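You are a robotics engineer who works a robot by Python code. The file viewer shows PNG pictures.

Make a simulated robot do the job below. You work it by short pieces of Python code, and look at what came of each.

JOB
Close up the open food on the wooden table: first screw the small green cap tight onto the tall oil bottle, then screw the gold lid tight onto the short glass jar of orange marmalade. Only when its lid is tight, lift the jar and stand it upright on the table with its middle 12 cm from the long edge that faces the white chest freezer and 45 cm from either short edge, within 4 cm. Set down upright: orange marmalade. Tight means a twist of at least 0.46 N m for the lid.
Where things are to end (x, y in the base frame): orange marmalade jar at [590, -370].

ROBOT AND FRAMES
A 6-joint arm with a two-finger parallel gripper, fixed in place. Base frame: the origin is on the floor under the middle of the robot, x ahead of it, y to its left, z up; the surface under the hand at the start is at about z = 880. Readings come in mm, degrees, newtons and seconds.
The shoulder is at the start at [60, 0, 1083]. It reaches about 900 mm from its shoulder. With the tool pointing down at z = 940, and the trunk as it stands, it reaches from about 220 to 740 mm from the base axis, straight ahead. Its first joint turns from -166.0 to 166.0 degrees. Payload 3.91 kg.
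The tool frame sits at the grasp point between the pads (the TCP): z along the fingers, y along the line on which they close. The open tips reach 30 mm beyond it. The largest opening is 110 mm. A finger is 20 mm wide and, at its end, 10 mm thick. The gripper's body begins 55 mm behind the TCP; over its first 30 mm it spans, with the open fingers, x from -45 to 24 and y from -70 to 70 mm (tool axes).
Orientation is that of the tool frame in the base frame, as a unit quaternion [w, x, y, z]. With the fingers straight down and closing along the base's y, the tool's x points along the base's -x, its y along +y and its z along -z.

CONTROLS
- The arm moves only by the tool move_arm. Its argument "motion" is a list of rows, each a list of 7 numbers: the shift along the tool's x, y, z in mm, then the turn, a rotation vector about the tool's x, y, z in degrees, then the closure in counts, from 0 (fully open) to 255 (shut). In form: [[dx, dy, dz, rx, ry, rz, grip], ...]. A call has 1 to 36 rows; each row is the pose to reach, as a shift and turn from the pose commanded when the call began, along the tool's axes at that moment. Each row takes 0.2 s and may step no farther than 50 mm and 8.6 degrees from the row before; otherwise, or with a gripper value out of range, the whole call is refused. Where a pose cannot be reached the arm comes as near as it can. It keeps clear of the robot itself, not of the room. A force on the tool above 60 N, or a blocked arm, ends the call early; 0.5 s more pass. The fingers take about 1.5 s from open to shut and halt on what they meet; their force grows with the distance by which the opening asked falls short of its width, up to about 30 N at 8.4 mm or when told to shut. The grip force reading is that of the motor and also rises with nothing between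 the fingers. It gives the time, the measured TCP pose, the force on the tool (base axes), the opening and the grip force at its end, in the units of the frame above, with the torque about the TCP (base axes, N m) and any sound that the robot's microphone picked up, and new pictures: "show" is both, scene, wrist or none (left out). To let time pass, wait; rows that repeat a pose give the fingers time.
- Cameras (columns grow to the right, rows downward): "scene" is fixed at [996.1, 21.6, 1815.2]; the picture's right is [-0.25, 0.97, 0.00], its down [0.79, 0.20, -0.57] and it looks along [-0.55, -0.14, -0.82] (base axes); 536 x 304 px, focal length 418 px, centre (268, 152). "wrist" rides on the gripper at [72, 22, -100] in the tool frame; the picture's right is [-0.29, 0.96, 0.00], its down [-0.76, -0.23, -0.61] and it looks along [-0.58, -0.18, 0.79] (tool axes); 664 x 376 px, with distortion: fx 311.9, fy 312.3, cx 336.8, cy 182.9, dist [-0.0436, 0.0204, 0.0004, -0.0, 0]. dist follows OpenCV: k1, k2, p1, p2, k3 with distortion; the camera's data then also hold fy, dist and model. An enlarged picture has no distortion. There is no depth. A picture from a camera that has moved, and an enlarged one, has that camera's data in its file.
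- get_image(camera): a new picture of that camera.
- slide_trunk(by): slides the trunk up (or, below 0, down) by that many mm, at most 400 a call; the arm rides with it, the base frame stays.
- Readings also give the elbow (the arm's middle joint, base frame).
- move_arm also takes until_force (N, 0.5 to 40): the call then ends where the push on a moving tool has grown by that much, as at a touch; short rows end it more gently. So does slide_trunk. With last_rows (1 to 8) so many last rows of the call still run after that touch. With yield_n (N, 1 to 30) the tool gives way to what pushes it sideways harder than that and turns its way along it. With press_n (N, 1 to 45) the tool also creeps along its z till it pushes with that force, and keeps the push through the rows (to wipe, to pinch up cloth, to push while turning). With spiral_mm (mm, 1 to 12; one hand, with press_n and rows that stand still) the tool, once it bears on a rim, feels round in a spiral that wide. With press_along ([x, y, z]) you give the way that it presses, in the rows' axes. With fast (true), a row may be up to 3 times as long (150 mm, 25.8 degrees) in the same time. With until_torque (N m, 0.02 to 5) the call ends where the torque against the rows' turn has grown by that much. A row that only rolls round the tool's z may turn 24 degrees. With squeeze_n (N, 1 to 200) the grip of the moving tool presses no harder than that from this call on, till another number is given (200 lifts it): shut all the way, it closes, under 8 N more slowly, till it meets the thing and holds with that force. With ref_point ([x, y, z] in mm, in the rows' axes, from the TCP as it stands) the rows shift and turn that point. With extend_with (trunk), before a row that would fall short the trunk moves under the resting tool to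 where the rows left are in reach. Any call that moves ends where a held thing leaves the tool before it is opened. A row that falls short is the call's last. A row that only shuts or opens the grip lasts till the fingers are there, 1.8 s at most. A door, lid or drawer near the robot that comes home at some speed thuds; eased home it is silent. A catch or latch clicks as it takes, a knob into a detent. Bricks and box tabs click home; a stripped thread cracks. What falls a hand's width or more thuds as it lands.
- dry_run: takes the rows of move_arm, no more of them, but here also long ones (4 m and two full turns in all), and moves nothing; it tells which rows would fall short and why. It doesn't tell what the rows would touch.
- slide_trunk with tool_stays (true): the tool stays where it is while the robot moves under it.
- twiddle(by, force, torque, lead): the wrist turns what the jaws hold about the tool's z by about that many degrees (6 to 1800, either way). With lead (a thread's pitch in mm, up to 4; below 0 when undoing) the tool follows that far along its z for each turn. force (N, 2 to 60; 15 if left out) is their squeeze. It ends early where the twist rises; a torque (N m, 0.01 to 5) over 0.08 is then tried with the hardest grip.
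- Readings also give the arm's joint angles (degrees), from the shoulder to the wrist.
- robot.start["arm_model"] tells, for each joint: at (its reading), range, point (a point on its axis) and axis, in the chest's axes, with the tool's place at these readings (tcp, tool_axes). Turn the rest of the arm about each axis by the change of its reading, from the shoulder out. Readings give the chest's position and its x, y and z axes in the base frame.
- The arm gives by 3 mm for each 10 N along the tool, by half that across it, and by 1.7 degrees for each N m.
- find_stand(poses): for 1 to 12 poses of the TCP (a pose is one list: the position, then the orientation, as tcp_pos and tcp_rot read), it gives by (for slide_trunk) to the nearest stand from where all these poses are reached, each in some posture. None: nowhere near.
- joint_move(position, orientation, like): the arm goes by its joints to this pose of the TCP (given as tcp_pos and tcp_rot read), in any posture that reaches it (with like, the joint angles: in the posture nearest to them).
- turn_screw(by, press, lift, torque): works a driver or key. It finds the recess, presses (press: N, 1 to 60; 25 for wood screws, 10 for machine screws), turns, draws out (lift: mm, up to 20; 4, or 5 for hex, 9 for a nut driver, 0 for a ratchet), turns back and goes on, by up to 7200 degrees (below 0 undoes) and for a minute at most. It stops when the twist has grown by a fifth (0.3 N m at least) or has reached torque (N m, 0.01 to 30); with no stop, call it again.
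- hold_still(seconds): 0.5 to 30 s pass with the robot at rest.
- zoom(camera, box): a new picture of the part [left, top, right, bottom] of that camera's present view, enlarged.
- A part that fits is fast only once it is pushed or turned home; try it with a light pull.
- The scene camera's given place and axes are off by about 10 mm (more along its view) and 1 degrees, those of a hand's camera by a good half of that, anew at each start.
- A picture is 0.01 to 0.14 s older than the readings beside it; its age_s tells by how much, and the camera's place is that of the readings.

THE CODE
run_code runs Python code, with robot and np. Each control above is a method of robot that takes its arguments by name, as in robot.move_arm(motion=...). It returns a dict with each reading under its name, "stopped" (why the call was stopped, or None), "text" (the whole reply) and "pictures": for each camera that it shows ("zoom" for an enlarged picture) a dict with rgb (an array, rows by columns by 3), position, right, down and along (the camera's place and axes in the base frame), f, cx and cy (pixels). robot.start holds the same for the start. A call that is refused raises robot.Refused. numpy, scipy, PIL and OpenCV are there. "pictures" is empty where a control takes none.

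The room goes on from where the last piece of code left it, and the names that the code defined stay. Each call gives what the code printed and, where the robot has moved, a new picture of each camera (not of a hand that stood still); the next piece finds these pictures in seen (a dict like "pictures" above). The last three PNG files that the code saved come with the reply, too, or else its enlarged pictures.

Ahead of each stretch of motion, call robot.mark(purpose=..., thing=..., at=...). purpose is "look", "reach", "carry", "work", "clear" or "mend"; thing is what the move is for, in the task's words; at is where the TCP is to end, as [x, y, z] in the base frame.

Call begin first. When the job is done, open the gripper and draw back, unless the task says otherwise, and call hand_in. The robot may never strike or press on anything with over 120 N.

Request:
begin()

```text
The code runs in /workdir/runs/start0.
t: 0.0
tcp_pos: [381.4, -115.5, 1263.7]
tcp_rot: [-0.001, 0.0, 1.0, -0.002]
contact_force: [-0.4, 0.0, 0.1]
moment: [-0.01, 0.0, -0.03]
width: 110.1
gripper_force: 0.1
joint angles: [19.9, 5.3, 0.0, 76.1, 0.0, 98.5, -20.1]
elbow: [65.2, -2.9, 1448.3]
trunk travel left (down, up): [-523.0, 67.0]
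chest position: [0.6, 0.6, 1083.4]
chest axes: [[1.0, 0.0, -0.0002], [0.0, 1.0, -0.0003], [0.0002, 0.0003, 1.0]]
at 0 s; pictures: scene, wrist
```

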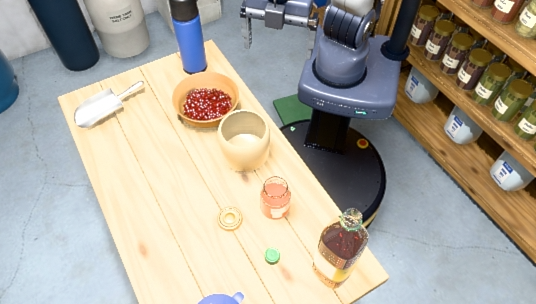

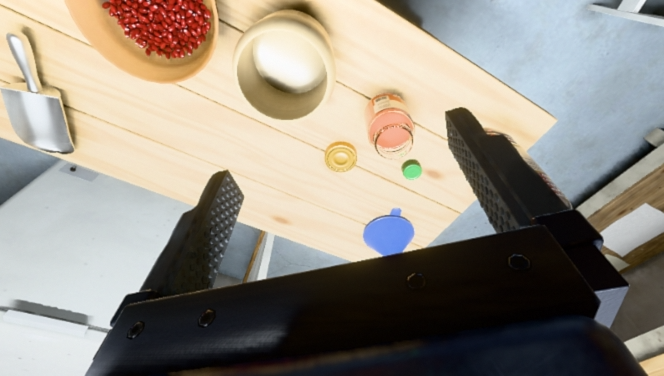

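```python
import numpy as np, cv2
from PIL import Image
s=robot.start
print({k:v for k,v in s.items() if k not in('pictures','text')})
for k,p in s['pictures'].items(): print(k,{a:b for a,b in p.items() if a!='rgb'})
z1=robot.zoom(camera='scene',box=[200,160,400,304])
print({a:b for a,b in z1['pictures']['zoom'].items() if a!='rgb'}, z1['pictures']['zoom']['rgb'].shape)
z0=robot.zoom(camera='scene',box=[0,0,536,304])
z2=robot.zoom(camera='wrist',box=[300,60,600,230])
```

```text
{'stopped': None, 't': 0.0, 'tcp_pos': [381.4, -115.5, 1263.7], 'tcp_rot': [-0.001, 0.0, 1.0, -0.002], 'contact_force': [-0.4, 0.0, 0.1], 'moment': [-0.01, 0.0, -0.03], 'width': 110.1, 'gripper_force': 0.1, 'joint angles': [19.9, 5.3, 0.0, 76.1, 0.0, 98.5, -20.1], 'elbow': [65.2, -2.9, 1448.3], 'trunk travel left (down, up)': [-523.0, 67.0], 'chest position': [0.6, 0.6, 1083.4], 'chest axes': [[1.0, 0.0, -0.0002], [0.0, 1.0, -0.0003], [0.0002, 0.0003, 1.0]], 'arm_model': {'at': [19.95, 5.27, 0.0, 76.14, -0.03, 98.54, -20.06], 'range': [[-164.0, 164.0], [-84.0, 118.0], [0.0, 0.0], [2.0, 152.0], [-164.0, 164.0], [-115.0, 115.0], [-172.0, 172.0]], 'point': [[59.8, -0.2, -165.5], [59.8, -0.3, 0.2], [69.2, -3.7, 108.9], [63.0, -1.6, 365.4], [167.2, -39.4, 351.8], [379.5, -116.5, 386.0], [379.6, -116.5, 316.0]], 'axis': [[0.0002, 0.0003, -1.0], [0.3411, 0.94, 0.0003], [0.0, 0.0, 0.0], [0.3411, 0.94, 0.0003], [0.9294, -0.3373, 0.1495], [0.3412, 0.94, -0.0002], [0.0008, -0.0005, -1.0]], 'slides': [False, False, False, False, False, False, False], 'tcp': [379.7, -116.6, 181.0], 'tool_axes': [[-1.0, -0.002, -0.0008], [-0.002, 1.0, -0.0005], [0.0008, -0.0005, -1.0]]}}
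scene {'position': array([ 996.1,   21.6, 1815.2]), 'right': array([-0.2498,  0.9683,  0.    ]), 'down': array([ 0.7937,  0.2047, -0.5729]), 'along': array([-0.5547, -0.1431, -0.8196]), 'f': 417.6, 'cx': 268.0, 'cy': 152.0, 'age_s': 0.125}
wrist {'position': array([ 308.7,  -93.6, 1363.7]), 'right': array([ 0.2877,  0.9577, -0.0011]), 'down': array([ 0.7599, -0.2276,  0.6089]), 'along': array([ 0.5829, -0.176 , -0.7932]), 'f': 311.9, 'cx': 336.8, 'cy': 182.9, 'fy': 312.3, 'dist': array([-0.0436,  0.0204,  0.0004, -0.    ,  0.    ]), 'model': 'radial', 'age_s': 0.127}
{'position': array([ 996.1,   21.6, 1815.2]), 'right': array([-0.2498,  0.9683,  0.    ]), 'down': array([ 0.7937,  0.2047, -0.5729]), 'along': array([-0.5547, -0.1431, -0.8196]), 'f': 881.6, 'cx': 200.4, 'cy': -16.9, 'age_s': 0.125} (304, 536, 3)
at 0 s; pictures: 002_zoom.png, 003_zoom.png, 004_zoom.png
```

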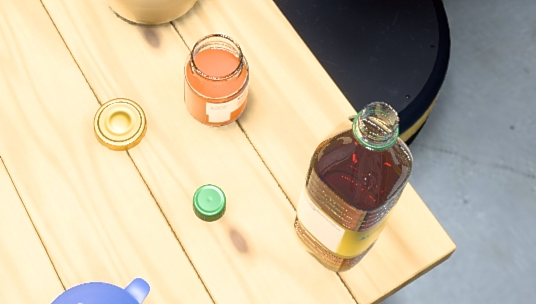

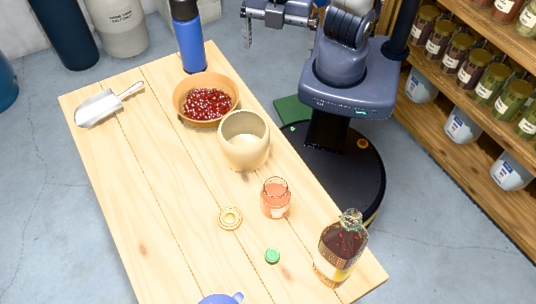

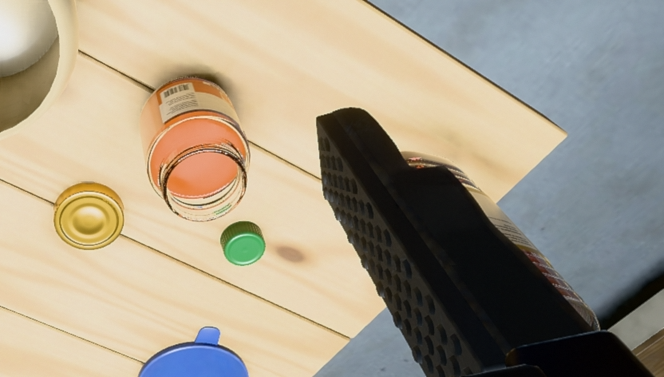

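```python
from scipy.spatial.transform import Rotation as Rot
def ray(p,u,v):
    if 'dist' in p and p.get('dist') is not None:
        K=np.array([[p['f'],0,p['cx']],[0,p.get('fy',p['f']),p['cy']],[0,0,1]])
        x,y=cv2.undistortPoints(np.array([[[u,v]]],float),K,np.array(p['dist']))[0,0]
    else:
        x,y=(u-p['cx'])/p['f'],(v-p['cy'])/p.get('fy',p['f'])
    d=np.array(p['along'])+x*np.array(p['right'])+y*np.array(p['down'])
    return np.array(p['position'],float),d/np.linalg.norm(d)
def onz(p,u,v,z):
    o,d=ray(p,u,v); return o+d*(z-o[2])/d[2]
def tri(rays):
    A=np.zeros((3,3));b=np.zeros(3)
    for o,d in rays:
        M=np.eye(3)-np.outer(d,d);A+=M;b+=M@o
    X=np.linalg.solve(A,b)
    return X,[np.linalg.norm(np.cross(X-o,d)) for o,d in rays]
def proj(p,X):
    X=np.atleast_2d(X)-np.array(p['position'])
    c=np.stack([X@p['right'],X@p['down'],X@p['along']],1)
    if p.get('dist') is not None:
        K=np.array([[p['f'],0,p['cx']],[0,p.get('fy',p['f']),p['cy']],[0,0,1]])
        return cv2.projectPoints(c,np.zeros(3),np.zeros(3),K,np.array(p['dist']))[0][:,0]
    return np.stack([c[:,0]/c[:,2]*p['f']+p['cx'],c[:,1]/c[:,2]*p.get('fy',p['f'])+p['cy']],1)
def Z(cam,cx,cy,w):
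    W,H=(536,304) if cam=='scene' else (664,376)
    h=w*H/W
    return robot.zoom(camera=cam,box=[cx-w/2,cy-h/2,cx+w/2,cy+h/2])['pictures']['zoom']
def save(p,name,sc=2,grid=True,marks=None):
    im=cv2.resize(np.array(p['rgb']),None,fx=sc,fy=sc,interpolation=cv2.INTER_CUBIC)
    if grid:
        for u in range(0,p['rgb'].shape[1],50):
            cv2.line(im,(int((u+.5)*sc),0),(int((u+.5)*sc),8),(255,0,255),1);cv2.putText(im,str(u),(int(u*sc)+2,20),0,0.4,(255,0,255),1)
            for v in range(0,p['rgb'].shape[0],50):
                cv2.drawMarker(im,(int((u+.5)*sc),int((v+.5)*sc)),(255,0,255),cv2.MARKER_CROSS,5,1)
        for v in range(50,p['rgb'].shape[0],50): cv2.putText(im,str(v),(4,int(v*sc)),0,0.4,(255,0,255),1)
    if marks is not None:
        for m in marks:
            for u,v in m: cv2.circle(im,(int(round((u+.5)*sc-.5)),int(round((v+.5)*sc-.5))),1,(0,80,255),-1)
    Image.fromarray(im).save(name)
S0=s['pictures']['scene'];W0=s['pictures']['wrist']
sb=Z('scene',348,225,90); save(sb,'a.png')
sj=Z('scene',275,198,90); save(sj,'b.png')
sc_=Z('scene',255,237,120); save(sc_,'c.png')
```

```text
at 0 s; pictures: a.png, b.png, c.png
```

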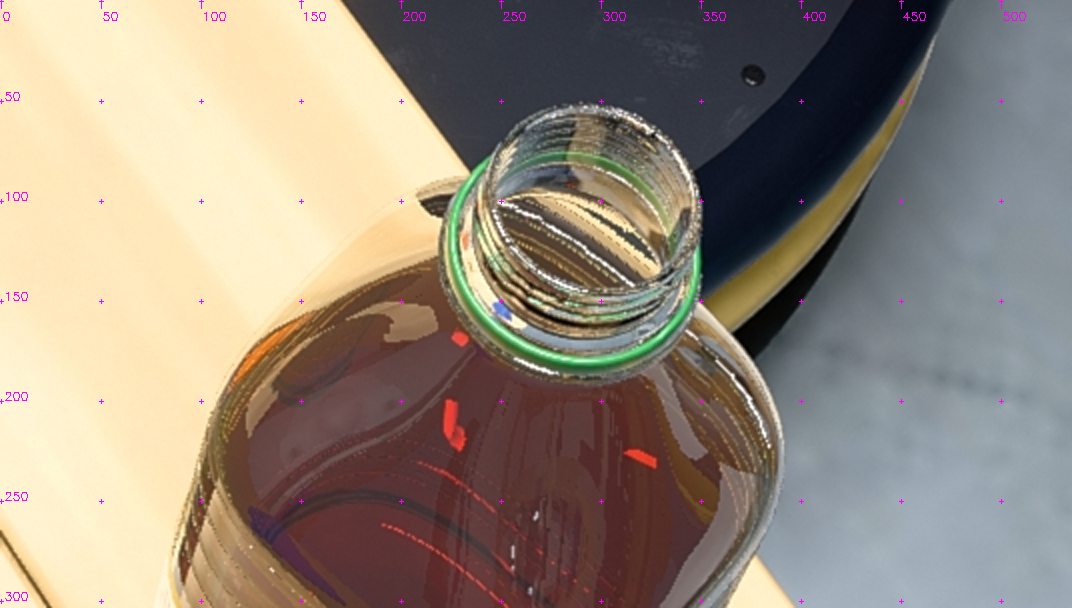

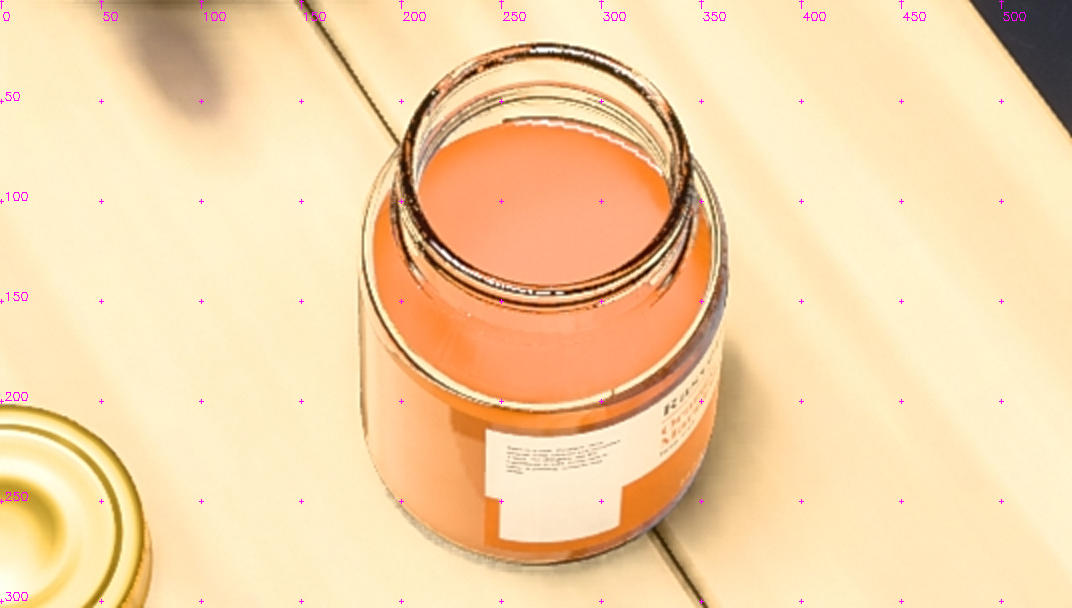

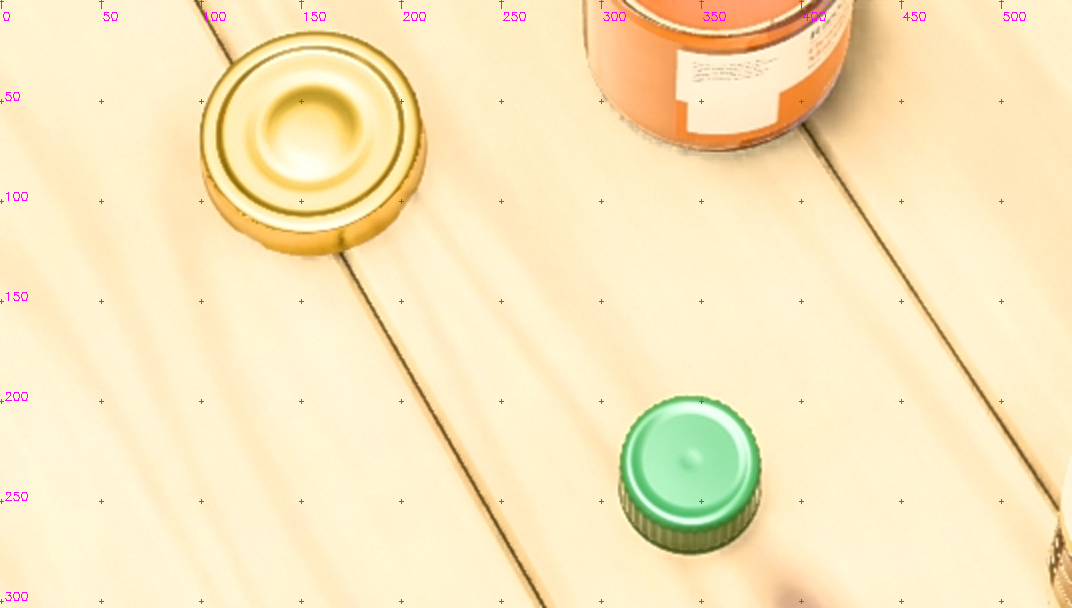

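```python
wa=Z('wrist',380,150,130); save(wa,'a.png')
wb=Z('wrist',490,160,190); save(wb,'b.png')
sd=Z('scene',335,255,170); save(sd,'c.png')
```

```text
at 0 s; pictures: a.png, b.png, c.png
```

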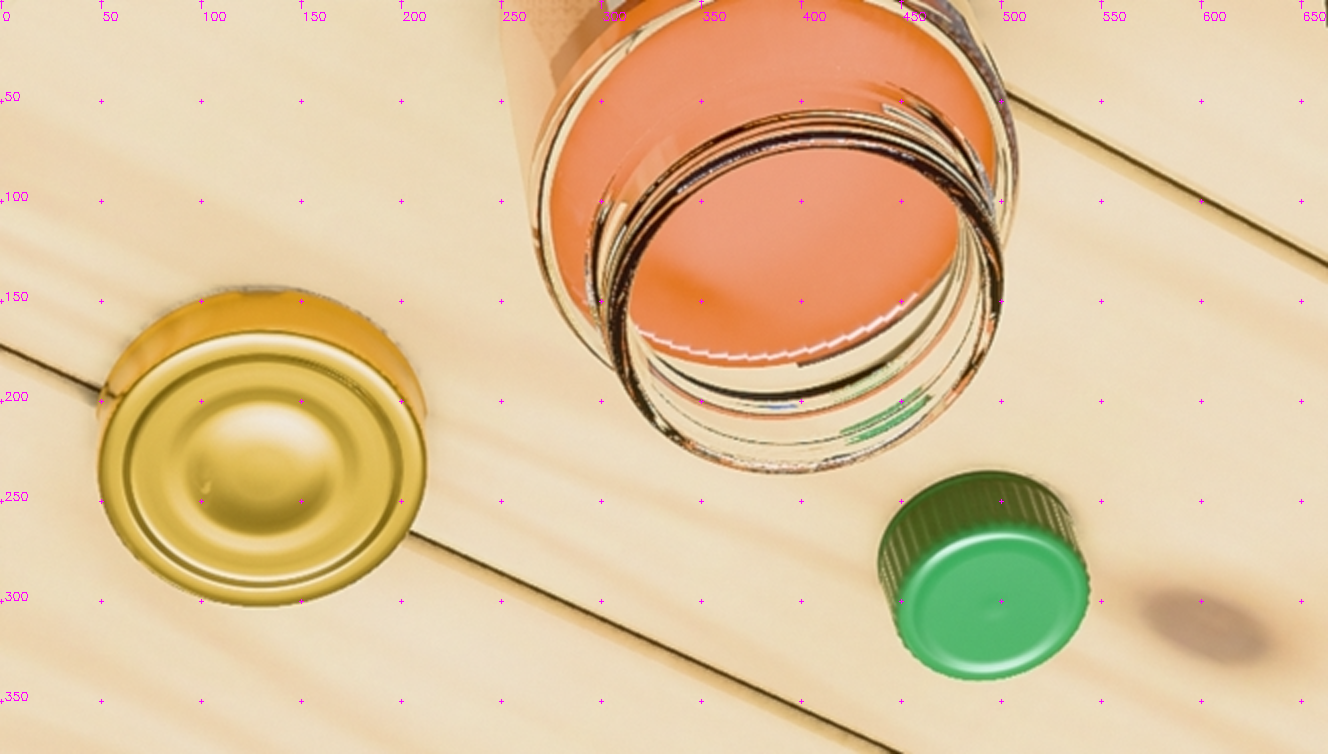

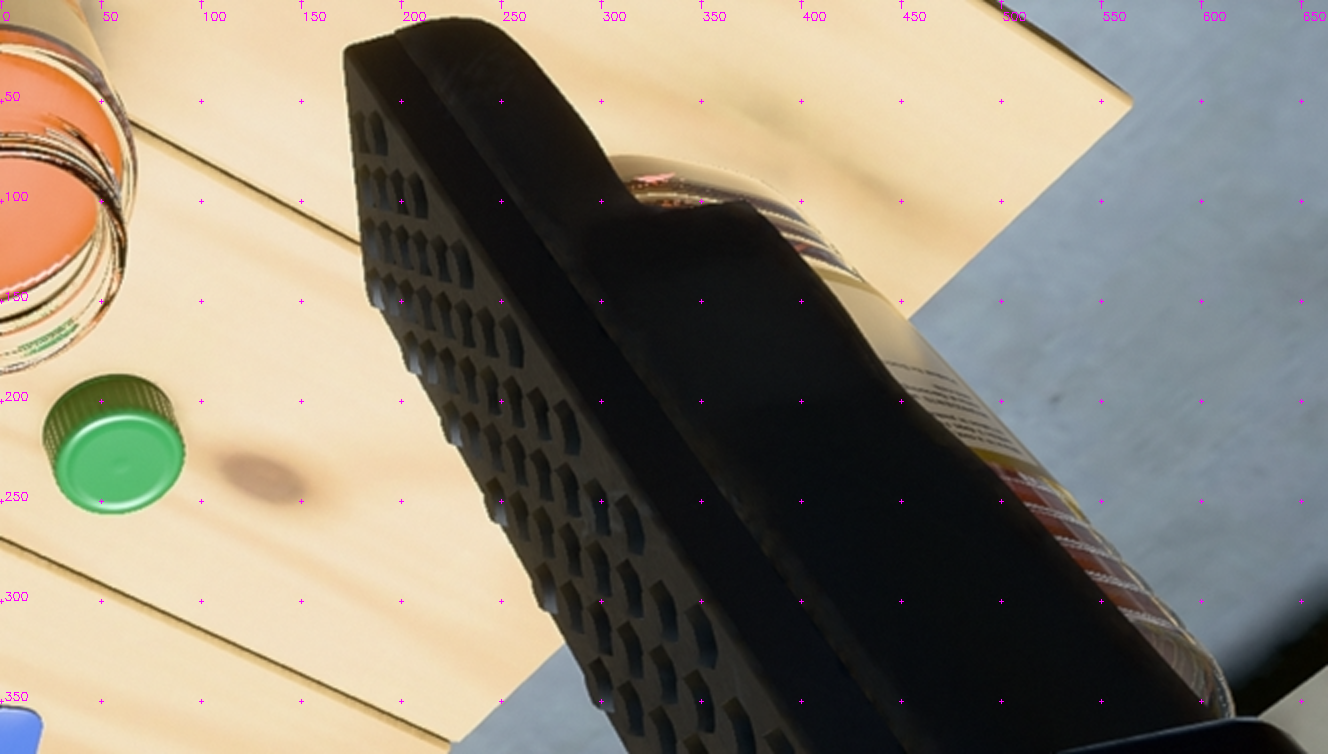

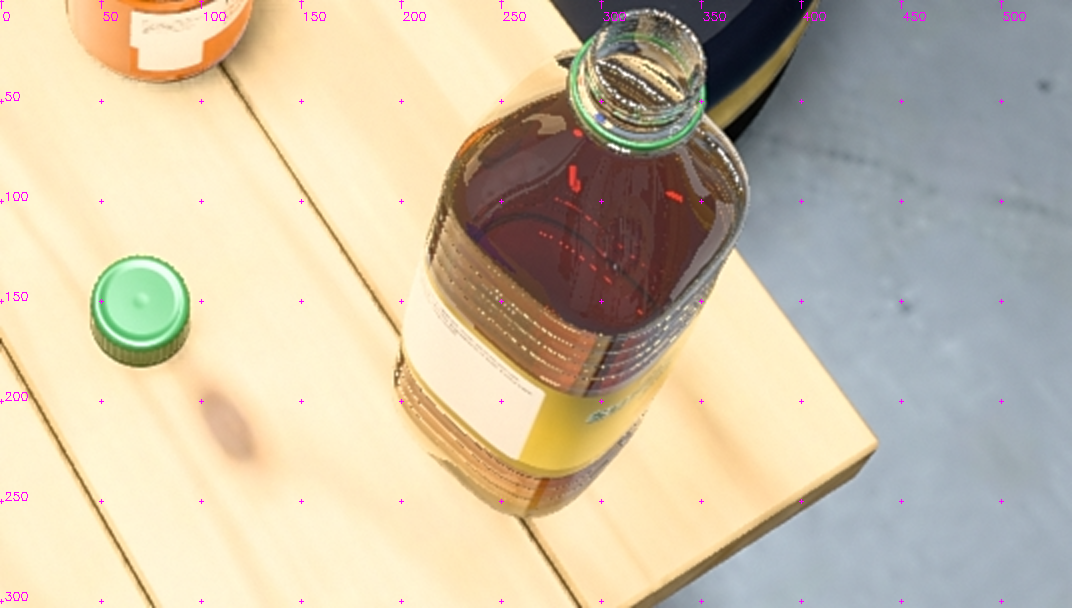

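```python
P={'cap':[(sc_,345,229),(wa,496.5,301)],
'lid':[(sc_,155,64.5),(wa,131,233.5)],
'jar':[(sj,272.5,84.5),(wa,402,150)],
'knot':[(sd,114,211),(wa,602,312)],
'corner':[(sd,438,220),(wb,566,50)]}
for k,v in P.items(): print(k,tri([ray(*a) for a in v]))
for n,(u,v) in dict(c1=(58,97),c2=(212,40),c3=(388,278),e=(136,302)).items(): print(n,onz(S0,u,v,880))
def diam(p,a,b,z): return np.linalg.norm(onz(p,*a,z)-onz(p,*b,z))
for z in (1050,1080,1100,1130,1160): print(z,onz(sb,297,98,z),diam(sb,(244,95),(350,101),z))
```

```text
cap (array([655.05916712, -57.03140152, 913.02438566]), [np.float64(0.4604604963430763), np.float64(0.460460496343097)])
lid (array([ 591.95040174, -174.29846604,  913.0094853 ]), [np.float64(2.327857208137066), np.float64(2.3278572081370483)])
jar (array([532.26999297, -80.60616629, 999.96522177]), [np.float64(0.5662069596898974), np.float64(0.5662069596899055)])
knot (array([684.67913041, -18.42666705, 895.08093474]), [np.float64(1.4691079168893901), np.float64(1.4691079168893315)])
corner (array([634.38723706, 201.32311546, 890.48810678]), [np.float64(5.6821796344725515), np.float64(5.682179634472535)])
c1 [ 325.48168377 -804.07021706  880.        ]
c2 [ -34.76596162 -438.8024951   880.        ]
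c3 [631.42417078 207.14974672 880.        ]
e [ 822.22066329 -321.00638051  880.        ]
1050 [ 587.96315129   93.29324584 1050.        ] 35.75352437128121
1080 [ 603.96433459   90.48248084 1080.        ] 34.351791842349606
1100 [ 614.63179013   88.60863751 1100.        ] 33.417303489728575
1130 [ 630.63297343   85.79787252 1130.        ] 32.01557096079702
1160 [ 646.63415673   82.98710752 1160.        ] 30.613838431865457
at 0 s; pictures: none, as the robot has not moved
```

```python
def q2R(q): return Rot.from_quat([q[1],q[2],q[3],q[0]]).as_matrix()
R0=np.array([[-1,0,0],[0,1,0],[0,0,-1.]])
def Ryaw(a): return Rot.from_euler('z',a,degrees=True).as_matrix()@R0
def R2q(R):
    q=Rot.from_matrix(R).as_quat(); return [q[3],q[0],q[1],q[2]]
def cnt(w): return int(round(255*(1-w/110)))
Rs=q2R(s['tcp_rot']);ps=np.array(s['tcp_pos'])
camT=Rs.T@(W0['position']-ps); camR=Rs.T@np.stack([W0['right'],W0['down'],W0['along']],1)
print(camT,camR)
def camat(p,R):
    c=dict(W0);A=R@camR;c.update(position=np.array(p)+R@camT,right=A[:,0],down=A[:,1],along=A[:,2]);return c
pts=dict(cap=[655,-57,905],lid=[592,-174,905],jar=[532,-81,995],bot=[625,87,1120],botb=[625,87,890],knot=[685,-18,890],corner=[634,201,890])
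for p,y in [([560,-60,1230],60),([580,-50,1230],75),([655,-57,1090],140),([655,-57,970],140)]:
    print(p,y,{k:np.round(proj(camat(p,Ryaw(y)),v)[0]).tolist() for k,v in pts.items()})
def mkrows(p0,Rc,poses):
    return [list(map(float,list(Rc.T@(np.array(p)-p0))+list(Rot.from_matrix(Rc.T@R).as_rotvec(degrees=True))))+[int(g)] for p,R,g in poses]
r=robot.dry_run(motion=mkrows(ps,Rs,[([570,-60,1230],Ryaw(70),0),([655,-57,1090],Ryaw(140),0),([655,-57,915],Ryaw(140),0),([655,-57,1200],Ryaw(150),0),([625,87,1210],Ryaw(165),0),([625,87,1140],Ryaw(165),0)]))
print(r['text'])
g=Z('scene',290,45,160); save(g,'a.png')
```

```text
[ 72.8999412   21.5001176  -99.94120029] [[-0.28769779 -0.7586816  -0.58448593]
 [ 0.95769559 -0.23003681 -0.17282814]
 [-0.00330619 -0.60950331  0.79273027]]
[560, -60, 1230] 60 {'cap': [290.0, 79.0], 'lid': [244.0, -29.0], 'jar': [340.0, 1.0], 'bot': [401.0, 234.0], 'botb': [376.0, 125.0], 'knot': [299.0, 108.0], 'corner': [417.0, 169.0]}
[580, -50, 1230] 75 {'cap': [284.0, 51.0], 'lid': [265.0, -79.0], 'jar': [363.0, -20.0], 'bot': [372.0, 228.0], 'botb': [358.0, 120.0], 'knot': [286.0, 84.0], 'corner': [386.0, 174.0]}
[655, -57, 1090] 140 {'cap': [336.0, 54.0], 'lid': [488.0, -31.0], 'jar': [492.0, 154.0], 'bot': [248.0, 392.0], 'botb': [291.0, 171.0], 'knot': [287.0, 67.0], 'corner': [245.0, 225.0]}
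[655, -57, 970] 140 {'cap': [337.0, 112.0], 'lid': [593.0, -16.0], 'jar': [599.0, 301.0], 'bot': [89.0, 1110.0], 'botb': [275.0, 251.0], 'knot': [264.0, 126.0], 'corner': [220.0, 307.0]}
every row is in reach
Traceback (most recent call last):
  File "code5", line 20, in <module>
    g=Z('scene',290,45,160); save(g,'a.png')
  File "code2", line 29, in Z
    return robot.zoom(camera=cam,box=[cx-w/2,cy-h/2,cx+w/2,cy+h/2])['pictures']['zoom']
           ~~~~~~~~~~^^^^^^^^^^^^^^^^^^^^^^^^^^^^^^^^^^^^^^^^^^^^^^
Refused: -0.37313432835821203 is not a number from 0 to 304
at 0 s; pictures: scene, wrist
```

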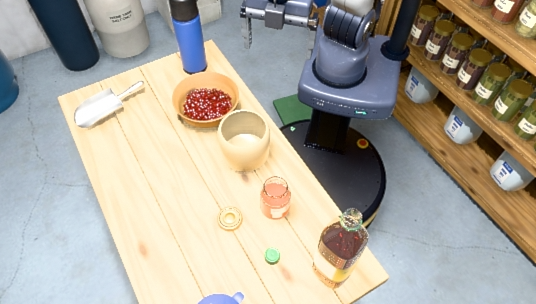

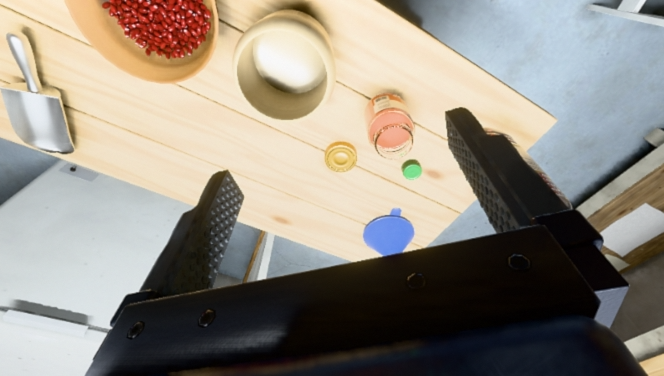

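```python
def Z(cam,cx,cy,w):
    W,H=(536,304) if cam=='scene' else (664,376)
    h=w*H/W
    cx=min(max(cx,w/2+.01),W-w/2-.01);cy=min(max(cy,h/2+.01),H-h/2-.01)
    return robot.zoom(camera=cam,box=[float(cx-w/2),float(cy-h/2),float(cx+w/2),float(cy+h/2)])['pictures']['zoom']
g0=Z('scene',275,35,110)
wfull0=Z('wrist',332,188,663)
st=dict(p=ps.copy(),R=Rs.copy(),g=0,r=s)
def upd(r):
    st['p']=np.array(r['tcp_pos']);st['R']=q2R(r['tcp_rot']);st['r']=r
    E=st['R']@R0.T
    print('t',r['t'],'pos',r['tcp_pos'],'ypr',np.round(Rot.from_matrix(E).as_euler('ZYX',degrees=True),2),'F',r['contact_force'],'M',r['moment'],'w',r['width'],'gf',r['gripper_force'],'j',r['joint angles'],'stop',r['stopped'])
    return r
def yaw_now(): return Rot.from_matrix(st['R']@R0.T).as_euler('ZYX',degrees=True)[0]
from scipy.interpolate import PchipInterpolator
def path_rows(wps,g=None,vmax=38,wmax=7.5,nmin=3,gfrac=1.0):
    # wps: list of (pos,yaw); smooth flowing path from the present pose
    p0,Rc=st['p'],st['R'];y0=yaw_now()
    while wps[0][1]-y0>180:y0+=360
    while wps[0][1]-y0<-180:y0-=360
    K=np.array([list(p0)+[y0]]+[list(p)+[y] for p,y in wps],float)
    d=np.maximum(np.linalg.norm(np.diff(K[:,:3],axis=0),axis=1)/vmax,abs(np.diff(K[:,3]))/wmax)+1e-6
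    u=np.r_[0,np.cumsum(d)]
    f=PchipInterpolator(u,K)
    D=f(np.linspace(0,u[-1],600))
    c=np.r_[0,np.cumsum(np.maximum(np.linalg.norm(np.diff(D[:,:3],axis=0),axis=1)/vmax,abs(np.diff(D[:,3]))/wmax)+1e-9)]
    n=max(nmin,int(np.ceil(c[-1]+1.7)))
    w=np.ones(n);w[0]=w[-1]=.4
    if n>3:w[1]=w[-2]=.8
    t=np.cumsum(w)/w.sum()*c[-1]
    Q=np.stack([np.interp(t,c,D[:,i]) for i in range(4)],1)
    g=st['g'] if g is None else g
    poses=[(q[:3],Ryaw(q[3]),round(st['g']+(g-st['g'])*min(1,(i+1)/n/gfrac))) for i,q in enumerate(Q)]
    return mkrows(p0,Rc,poses),g
def go(wps,g=None,vmax=38,wmax=7.5,nmin=3,gfrac=1.0,**kw):
    rows,g=path_rows(wps,g,vmax,wmax,nmin,gfrac)
    r=robot.move_arm(motion=rows,**kw);st['g']=g
    return upd(r)
robot.mark(purpose='reach',thing='small green cap',at=[655,-57,920])
r=go([([560,-68,1235],62)])
W1=robot.get_image(camera='wrist')['pictures']['wrist'];save(W1,'a.png')
```

```text
t 2.5 pos [560.2, -67.9, 1235.6] ypr [ 6.236e+01 -1.600e-01  4.000e-02] F [0.3, -0.1, 0.5] M [0.0, -0.01, 0.01] w 110.1 gf 0.2 j [7.9, 32.2, 0.0, 47.0, 0.3, 100.8, -70.1] stop None
at 2 s; pictures: scene, wrist, a.png
```

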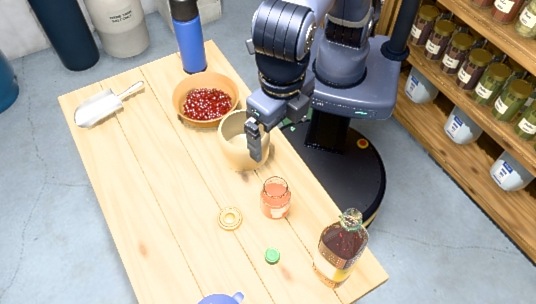

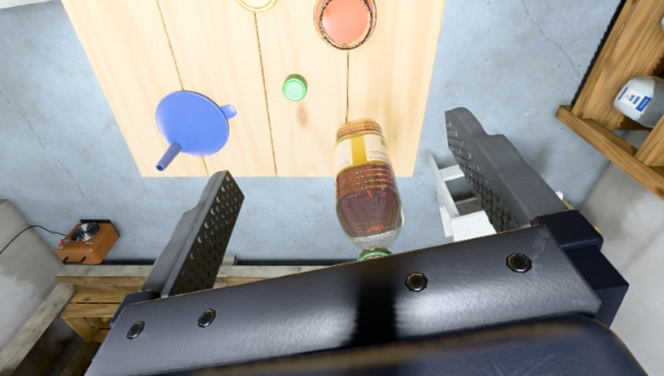

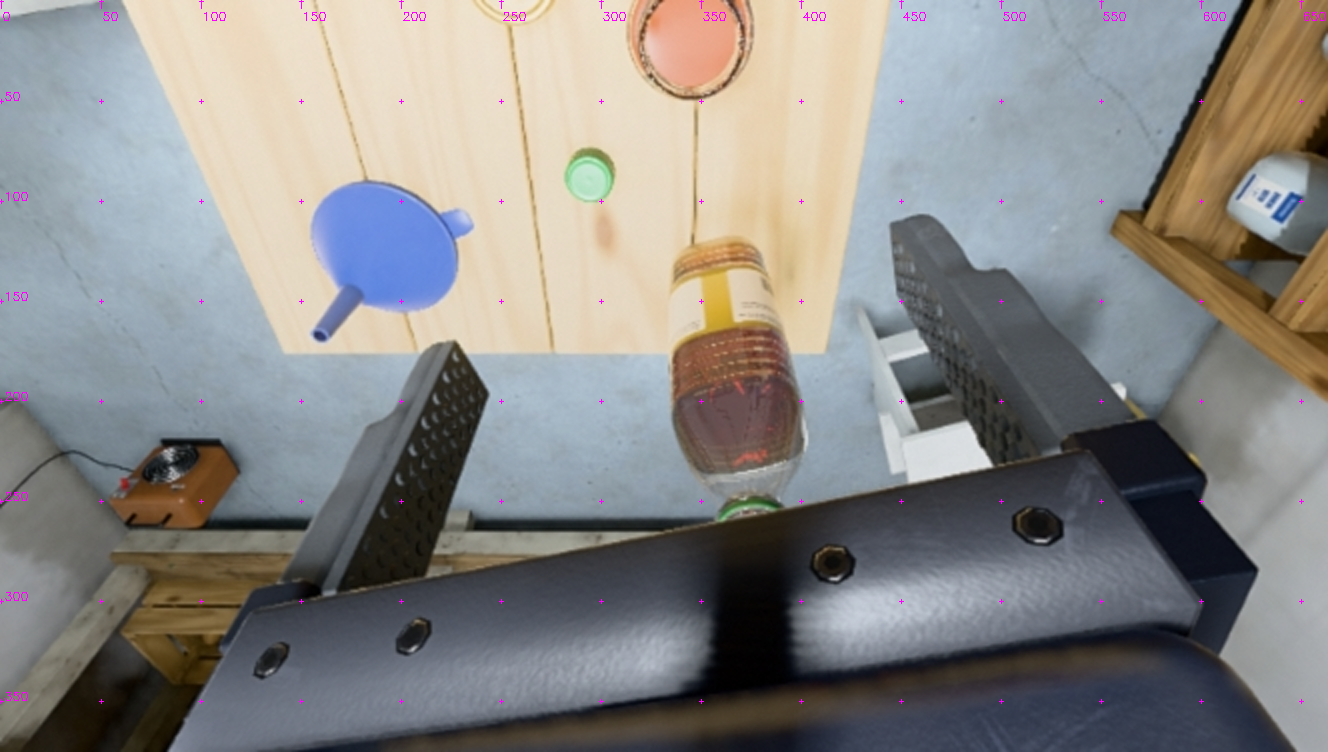

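```python
r1=r
w1a=Z('wrist',310,65,220); save(w1a,'a.png')
w1b=Z('wrist',350,215,190); save(w1b,'b.png')
g1=Z('scene',280,120,170); save(g1,'c.png')
wfull1=Z('wrist',332,188,663)
w1c=Z('wrist',215,130,200)
```

```text
at 2 s; pictures: a.png, b.png, c.png
```

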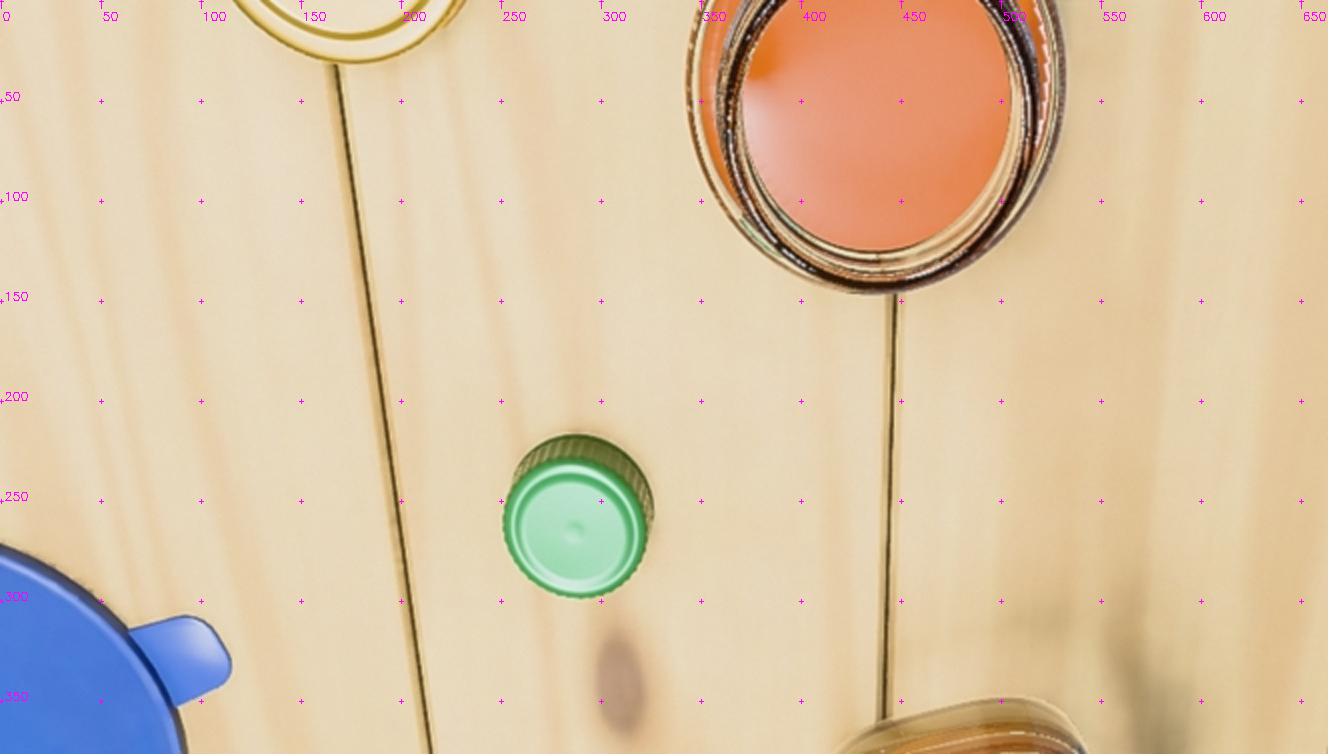

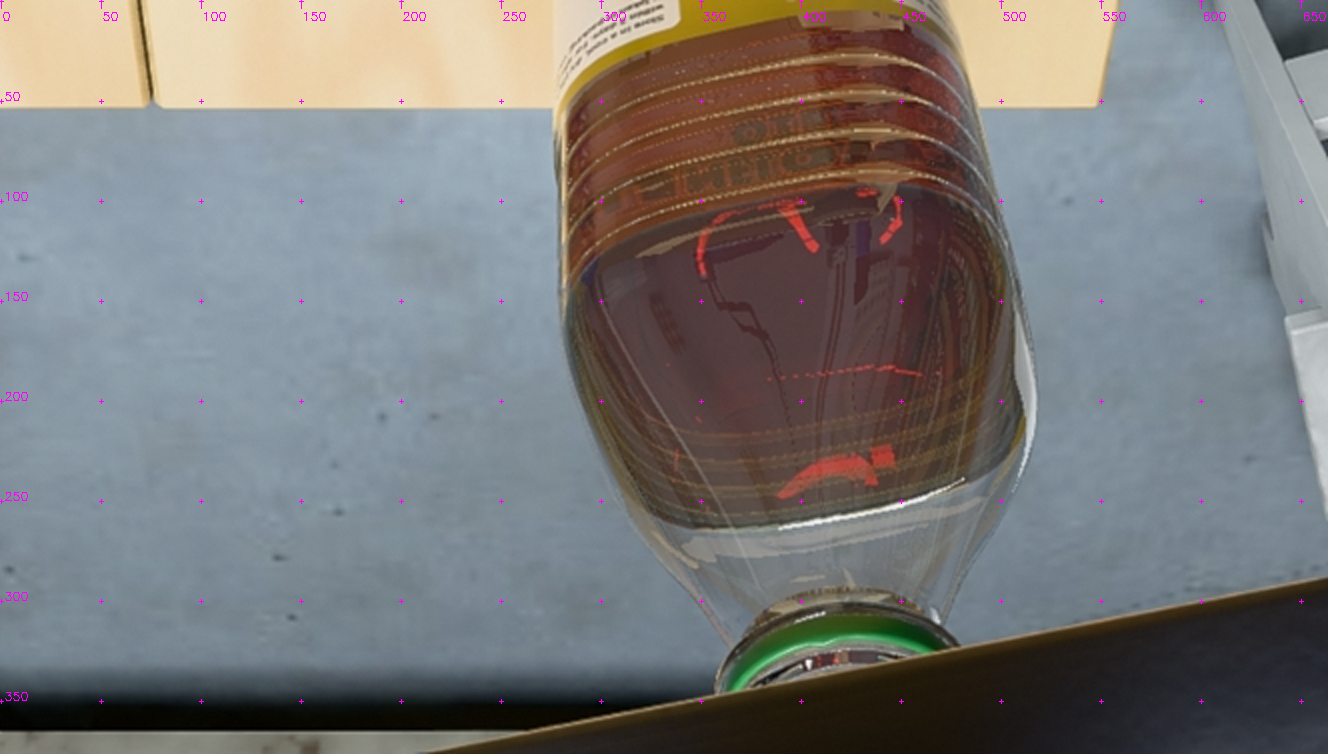

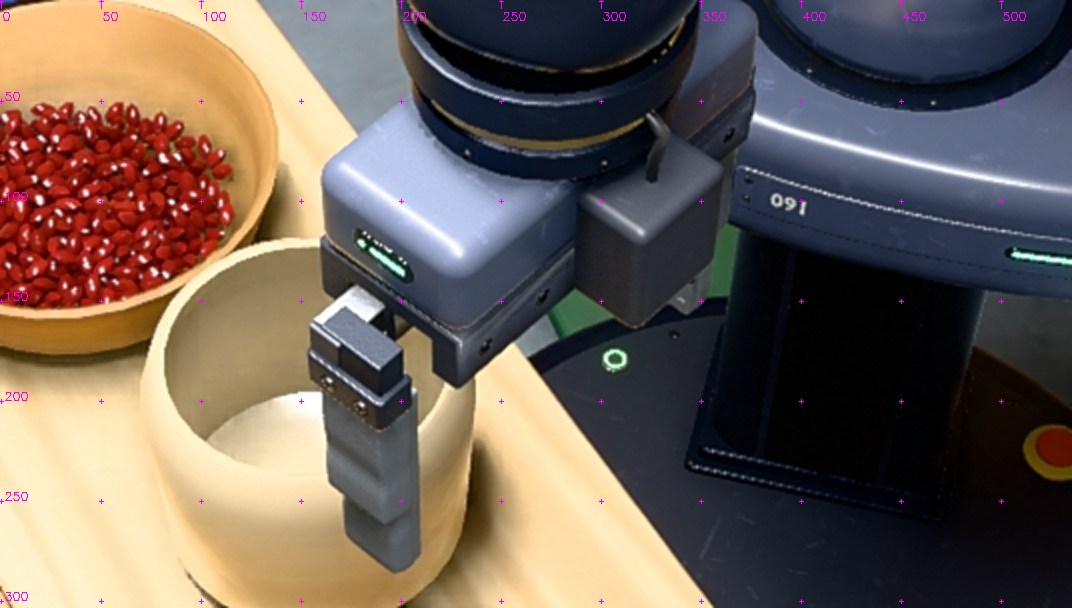

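```python
P['cap'].append((w1a,287.5,266));P['knot'].append((w1a,310,340));P['corner'].append((w1b,550.5,52.5))
P['jar'].append((w1a,440,60))
P['ring']=[(sb,286,129),(w1b,420,356)]
for k,v in P.items():
    print(k,tri([ray(*a) for a in v]))
    if len(v)>2: print('   wrist only',tri([ray(*a) for a in v[1:]]))
for u,v in [(142,175),(413,175)]: print(onz(W1,u,v,885))
print('funnel',onz(W1,191,122,885))
```

```text
cap (array([657.01701811, -54.24356692, 916.85342229]), [np.float64(2.0473777170256393), np.float64(5.087812134780472), np.float64(6.64475376344742)])
   wrist only (array([664.08098179, -51.62441766, 904.27842419]), [np.float64(5.361715161442079), np.float64(5.3617151614420395)])
lid (array([ 591.95040174, -174.29846604,  913.0094853 ]), [np.float64(2.327857208137066), np.float64(2.3278572081370483)])
jar (array([ 536.25429025,  -78.18193913, 1002.45748518]), [np.float64(2.677827749282205), np.float64(5.501420911664068), np.float64(7.369959408412996)])
   wrist only (array([542.84596118, -75.94762738, 985.35994245]), [np.float64(4.865483762501802), np.float64(4.8654837625017935)])
knot (array([686.0266553 , -16.40090828, 898.44421471]), [np.float64(0.6200998847934363), np.float64(4.736119701895884), np.float64(5.193038308599646)])
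   wrist only (array([690.93441958, -14.53902839, 890.46715463]), [np.float64(4.758572525783283), np.float64(4.758572525783217)])
corner (array([636.22523635, 201.42306703, 893.22680645]), [np.float64(5.441684732748723), np.float64(6.76370573491786), np.float64(3.783669013698464)])
   wrist only (array([638.92139933, 201.08164262, 889.52224078]), [np.float64(4.714808685763084), np.float64(4.714808685763196)])
ring (array([ 651.41498235,   80.60360505, 1144.96288975]), [np.float64(2.610871580175053), np.float64(2.610871580175235)])
[ 987.5881633 -135.5868347  885.       ]
[640.79521872 208.09805662 885.        ]
funnel [ 829.42214756 -125.73841284  885.        ]
at 2 s; pictures: none, as the robot has not moved
```

```python
r=go([([630,-62,1150],110),([660,-56,1050],140)],g=cnt(80))
r2=r
W2=robot.get_image(camera='wrist')['pictures']['wrist'];save(W2,'a.png')
wfull2=Z('wrist',332,188,663)
```

```text
t 6.4 pos [659.8, -56.4, 1049.9] ypr [ 1.3987e+02 -7.0000e-02  1.5000e-01] F [-1.0, 0.1, 0.1] M [-0.01, -0.03, -0.04] w 78.9 gf 0.0 j [5.3, 52.7, 0.0, 44.3, -0.1, 83.1, -145.2] stop None
at 6 s; pictures: scene, wrist, a.png
```

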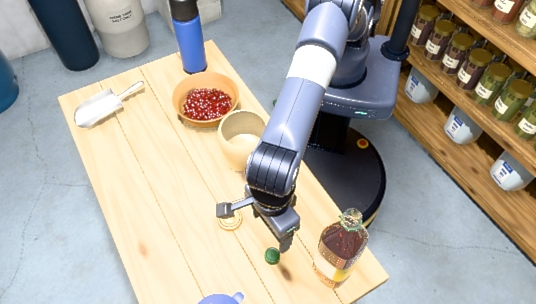

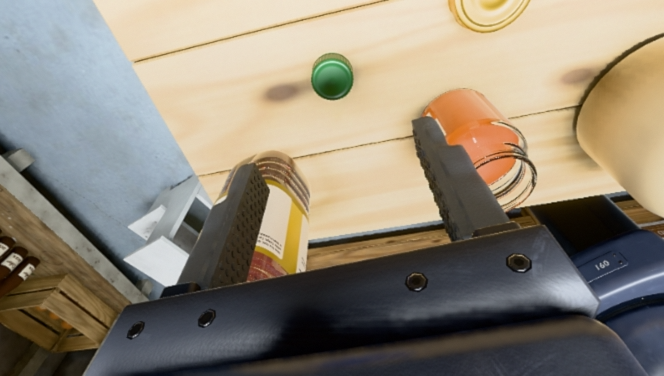

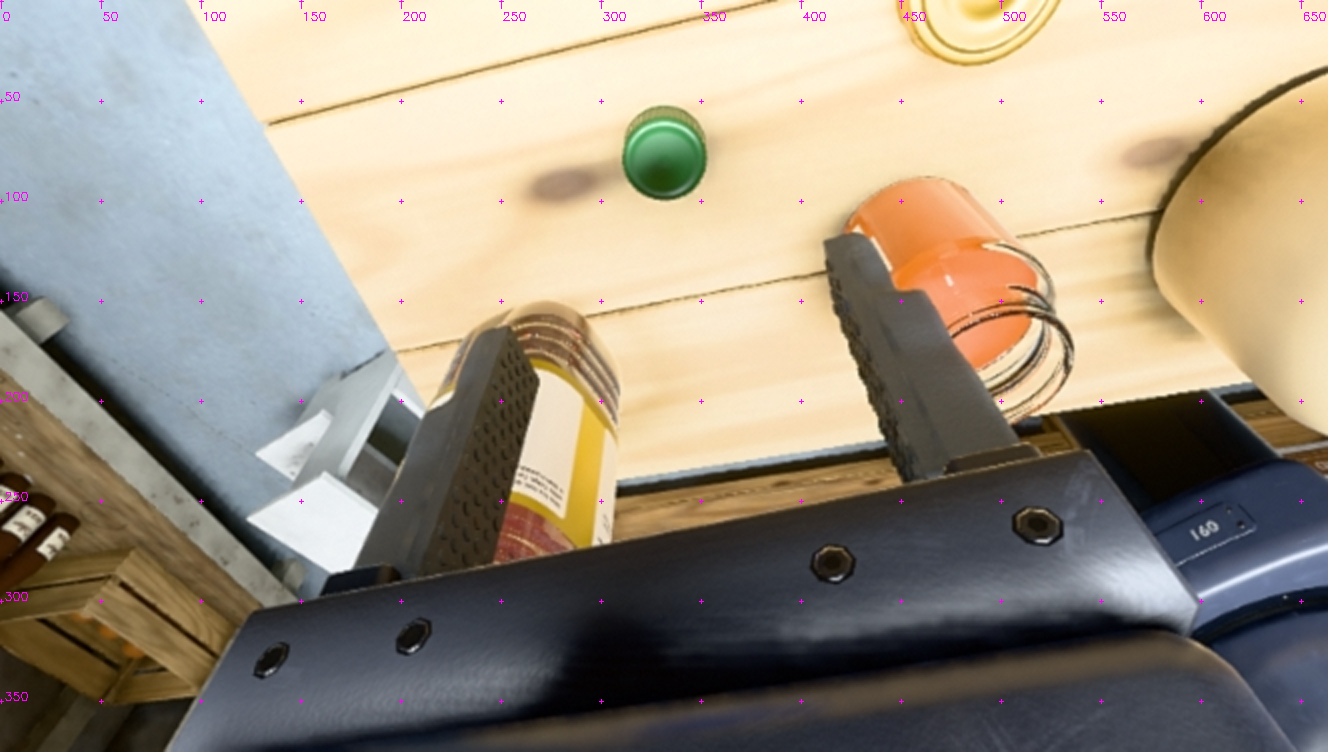

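```python
w2a=Z('wrist',335,125,250); save(w2a,'a.png')
w2b=Z('wrist',500,105,380); save(w2b,'b.png')
w2c=Z('wrist',180,115,240); save(w2c,'c.png')
w2d=Z('wrist',332,76,112)
w2j=Z('wrist',490,160,200)
g2=Z('scene',265,225,170)
```

```text
at 6 s; pictures: a.png, b.png, c.png
```

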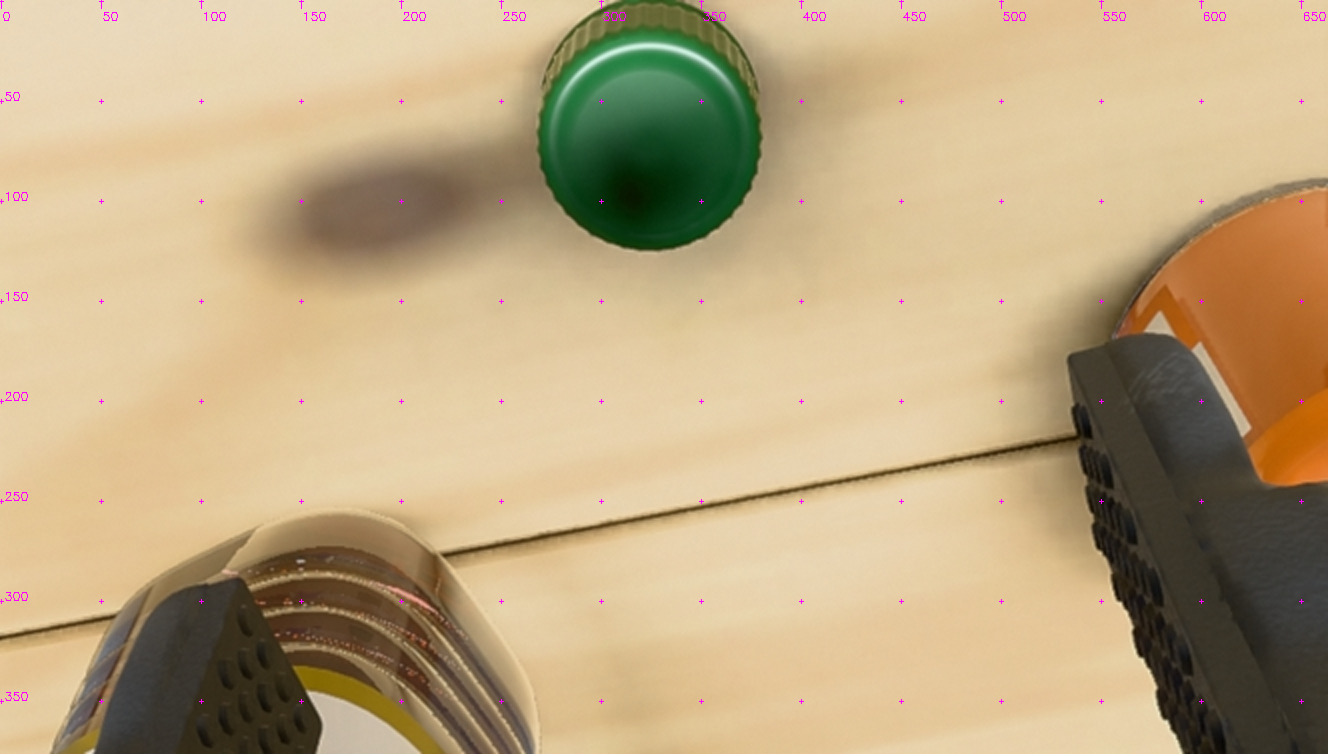

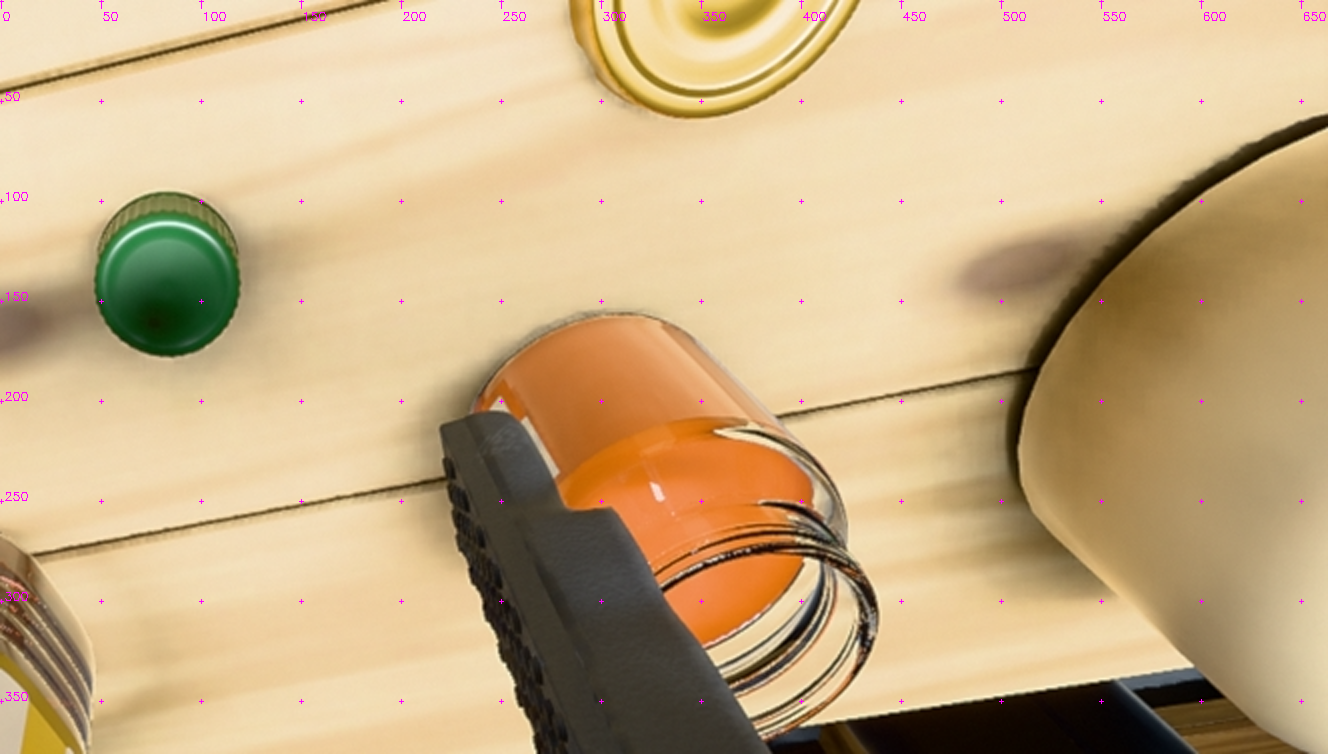

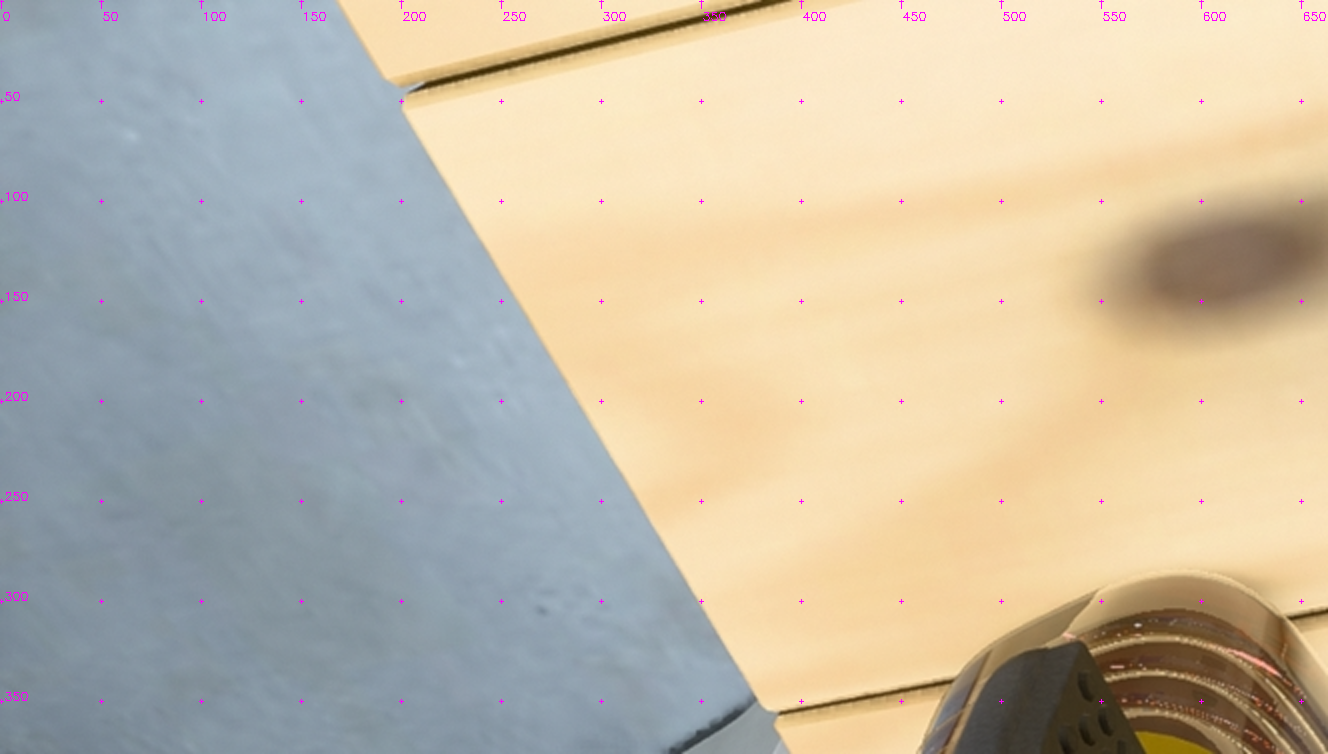

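```python
save(wfull0,'a.png');save(z2['pictures']['zoom'],'b.png');save(w2d,'c.png')
```

```text
at 6 s; pictures: a.png, b.png, c.png
```

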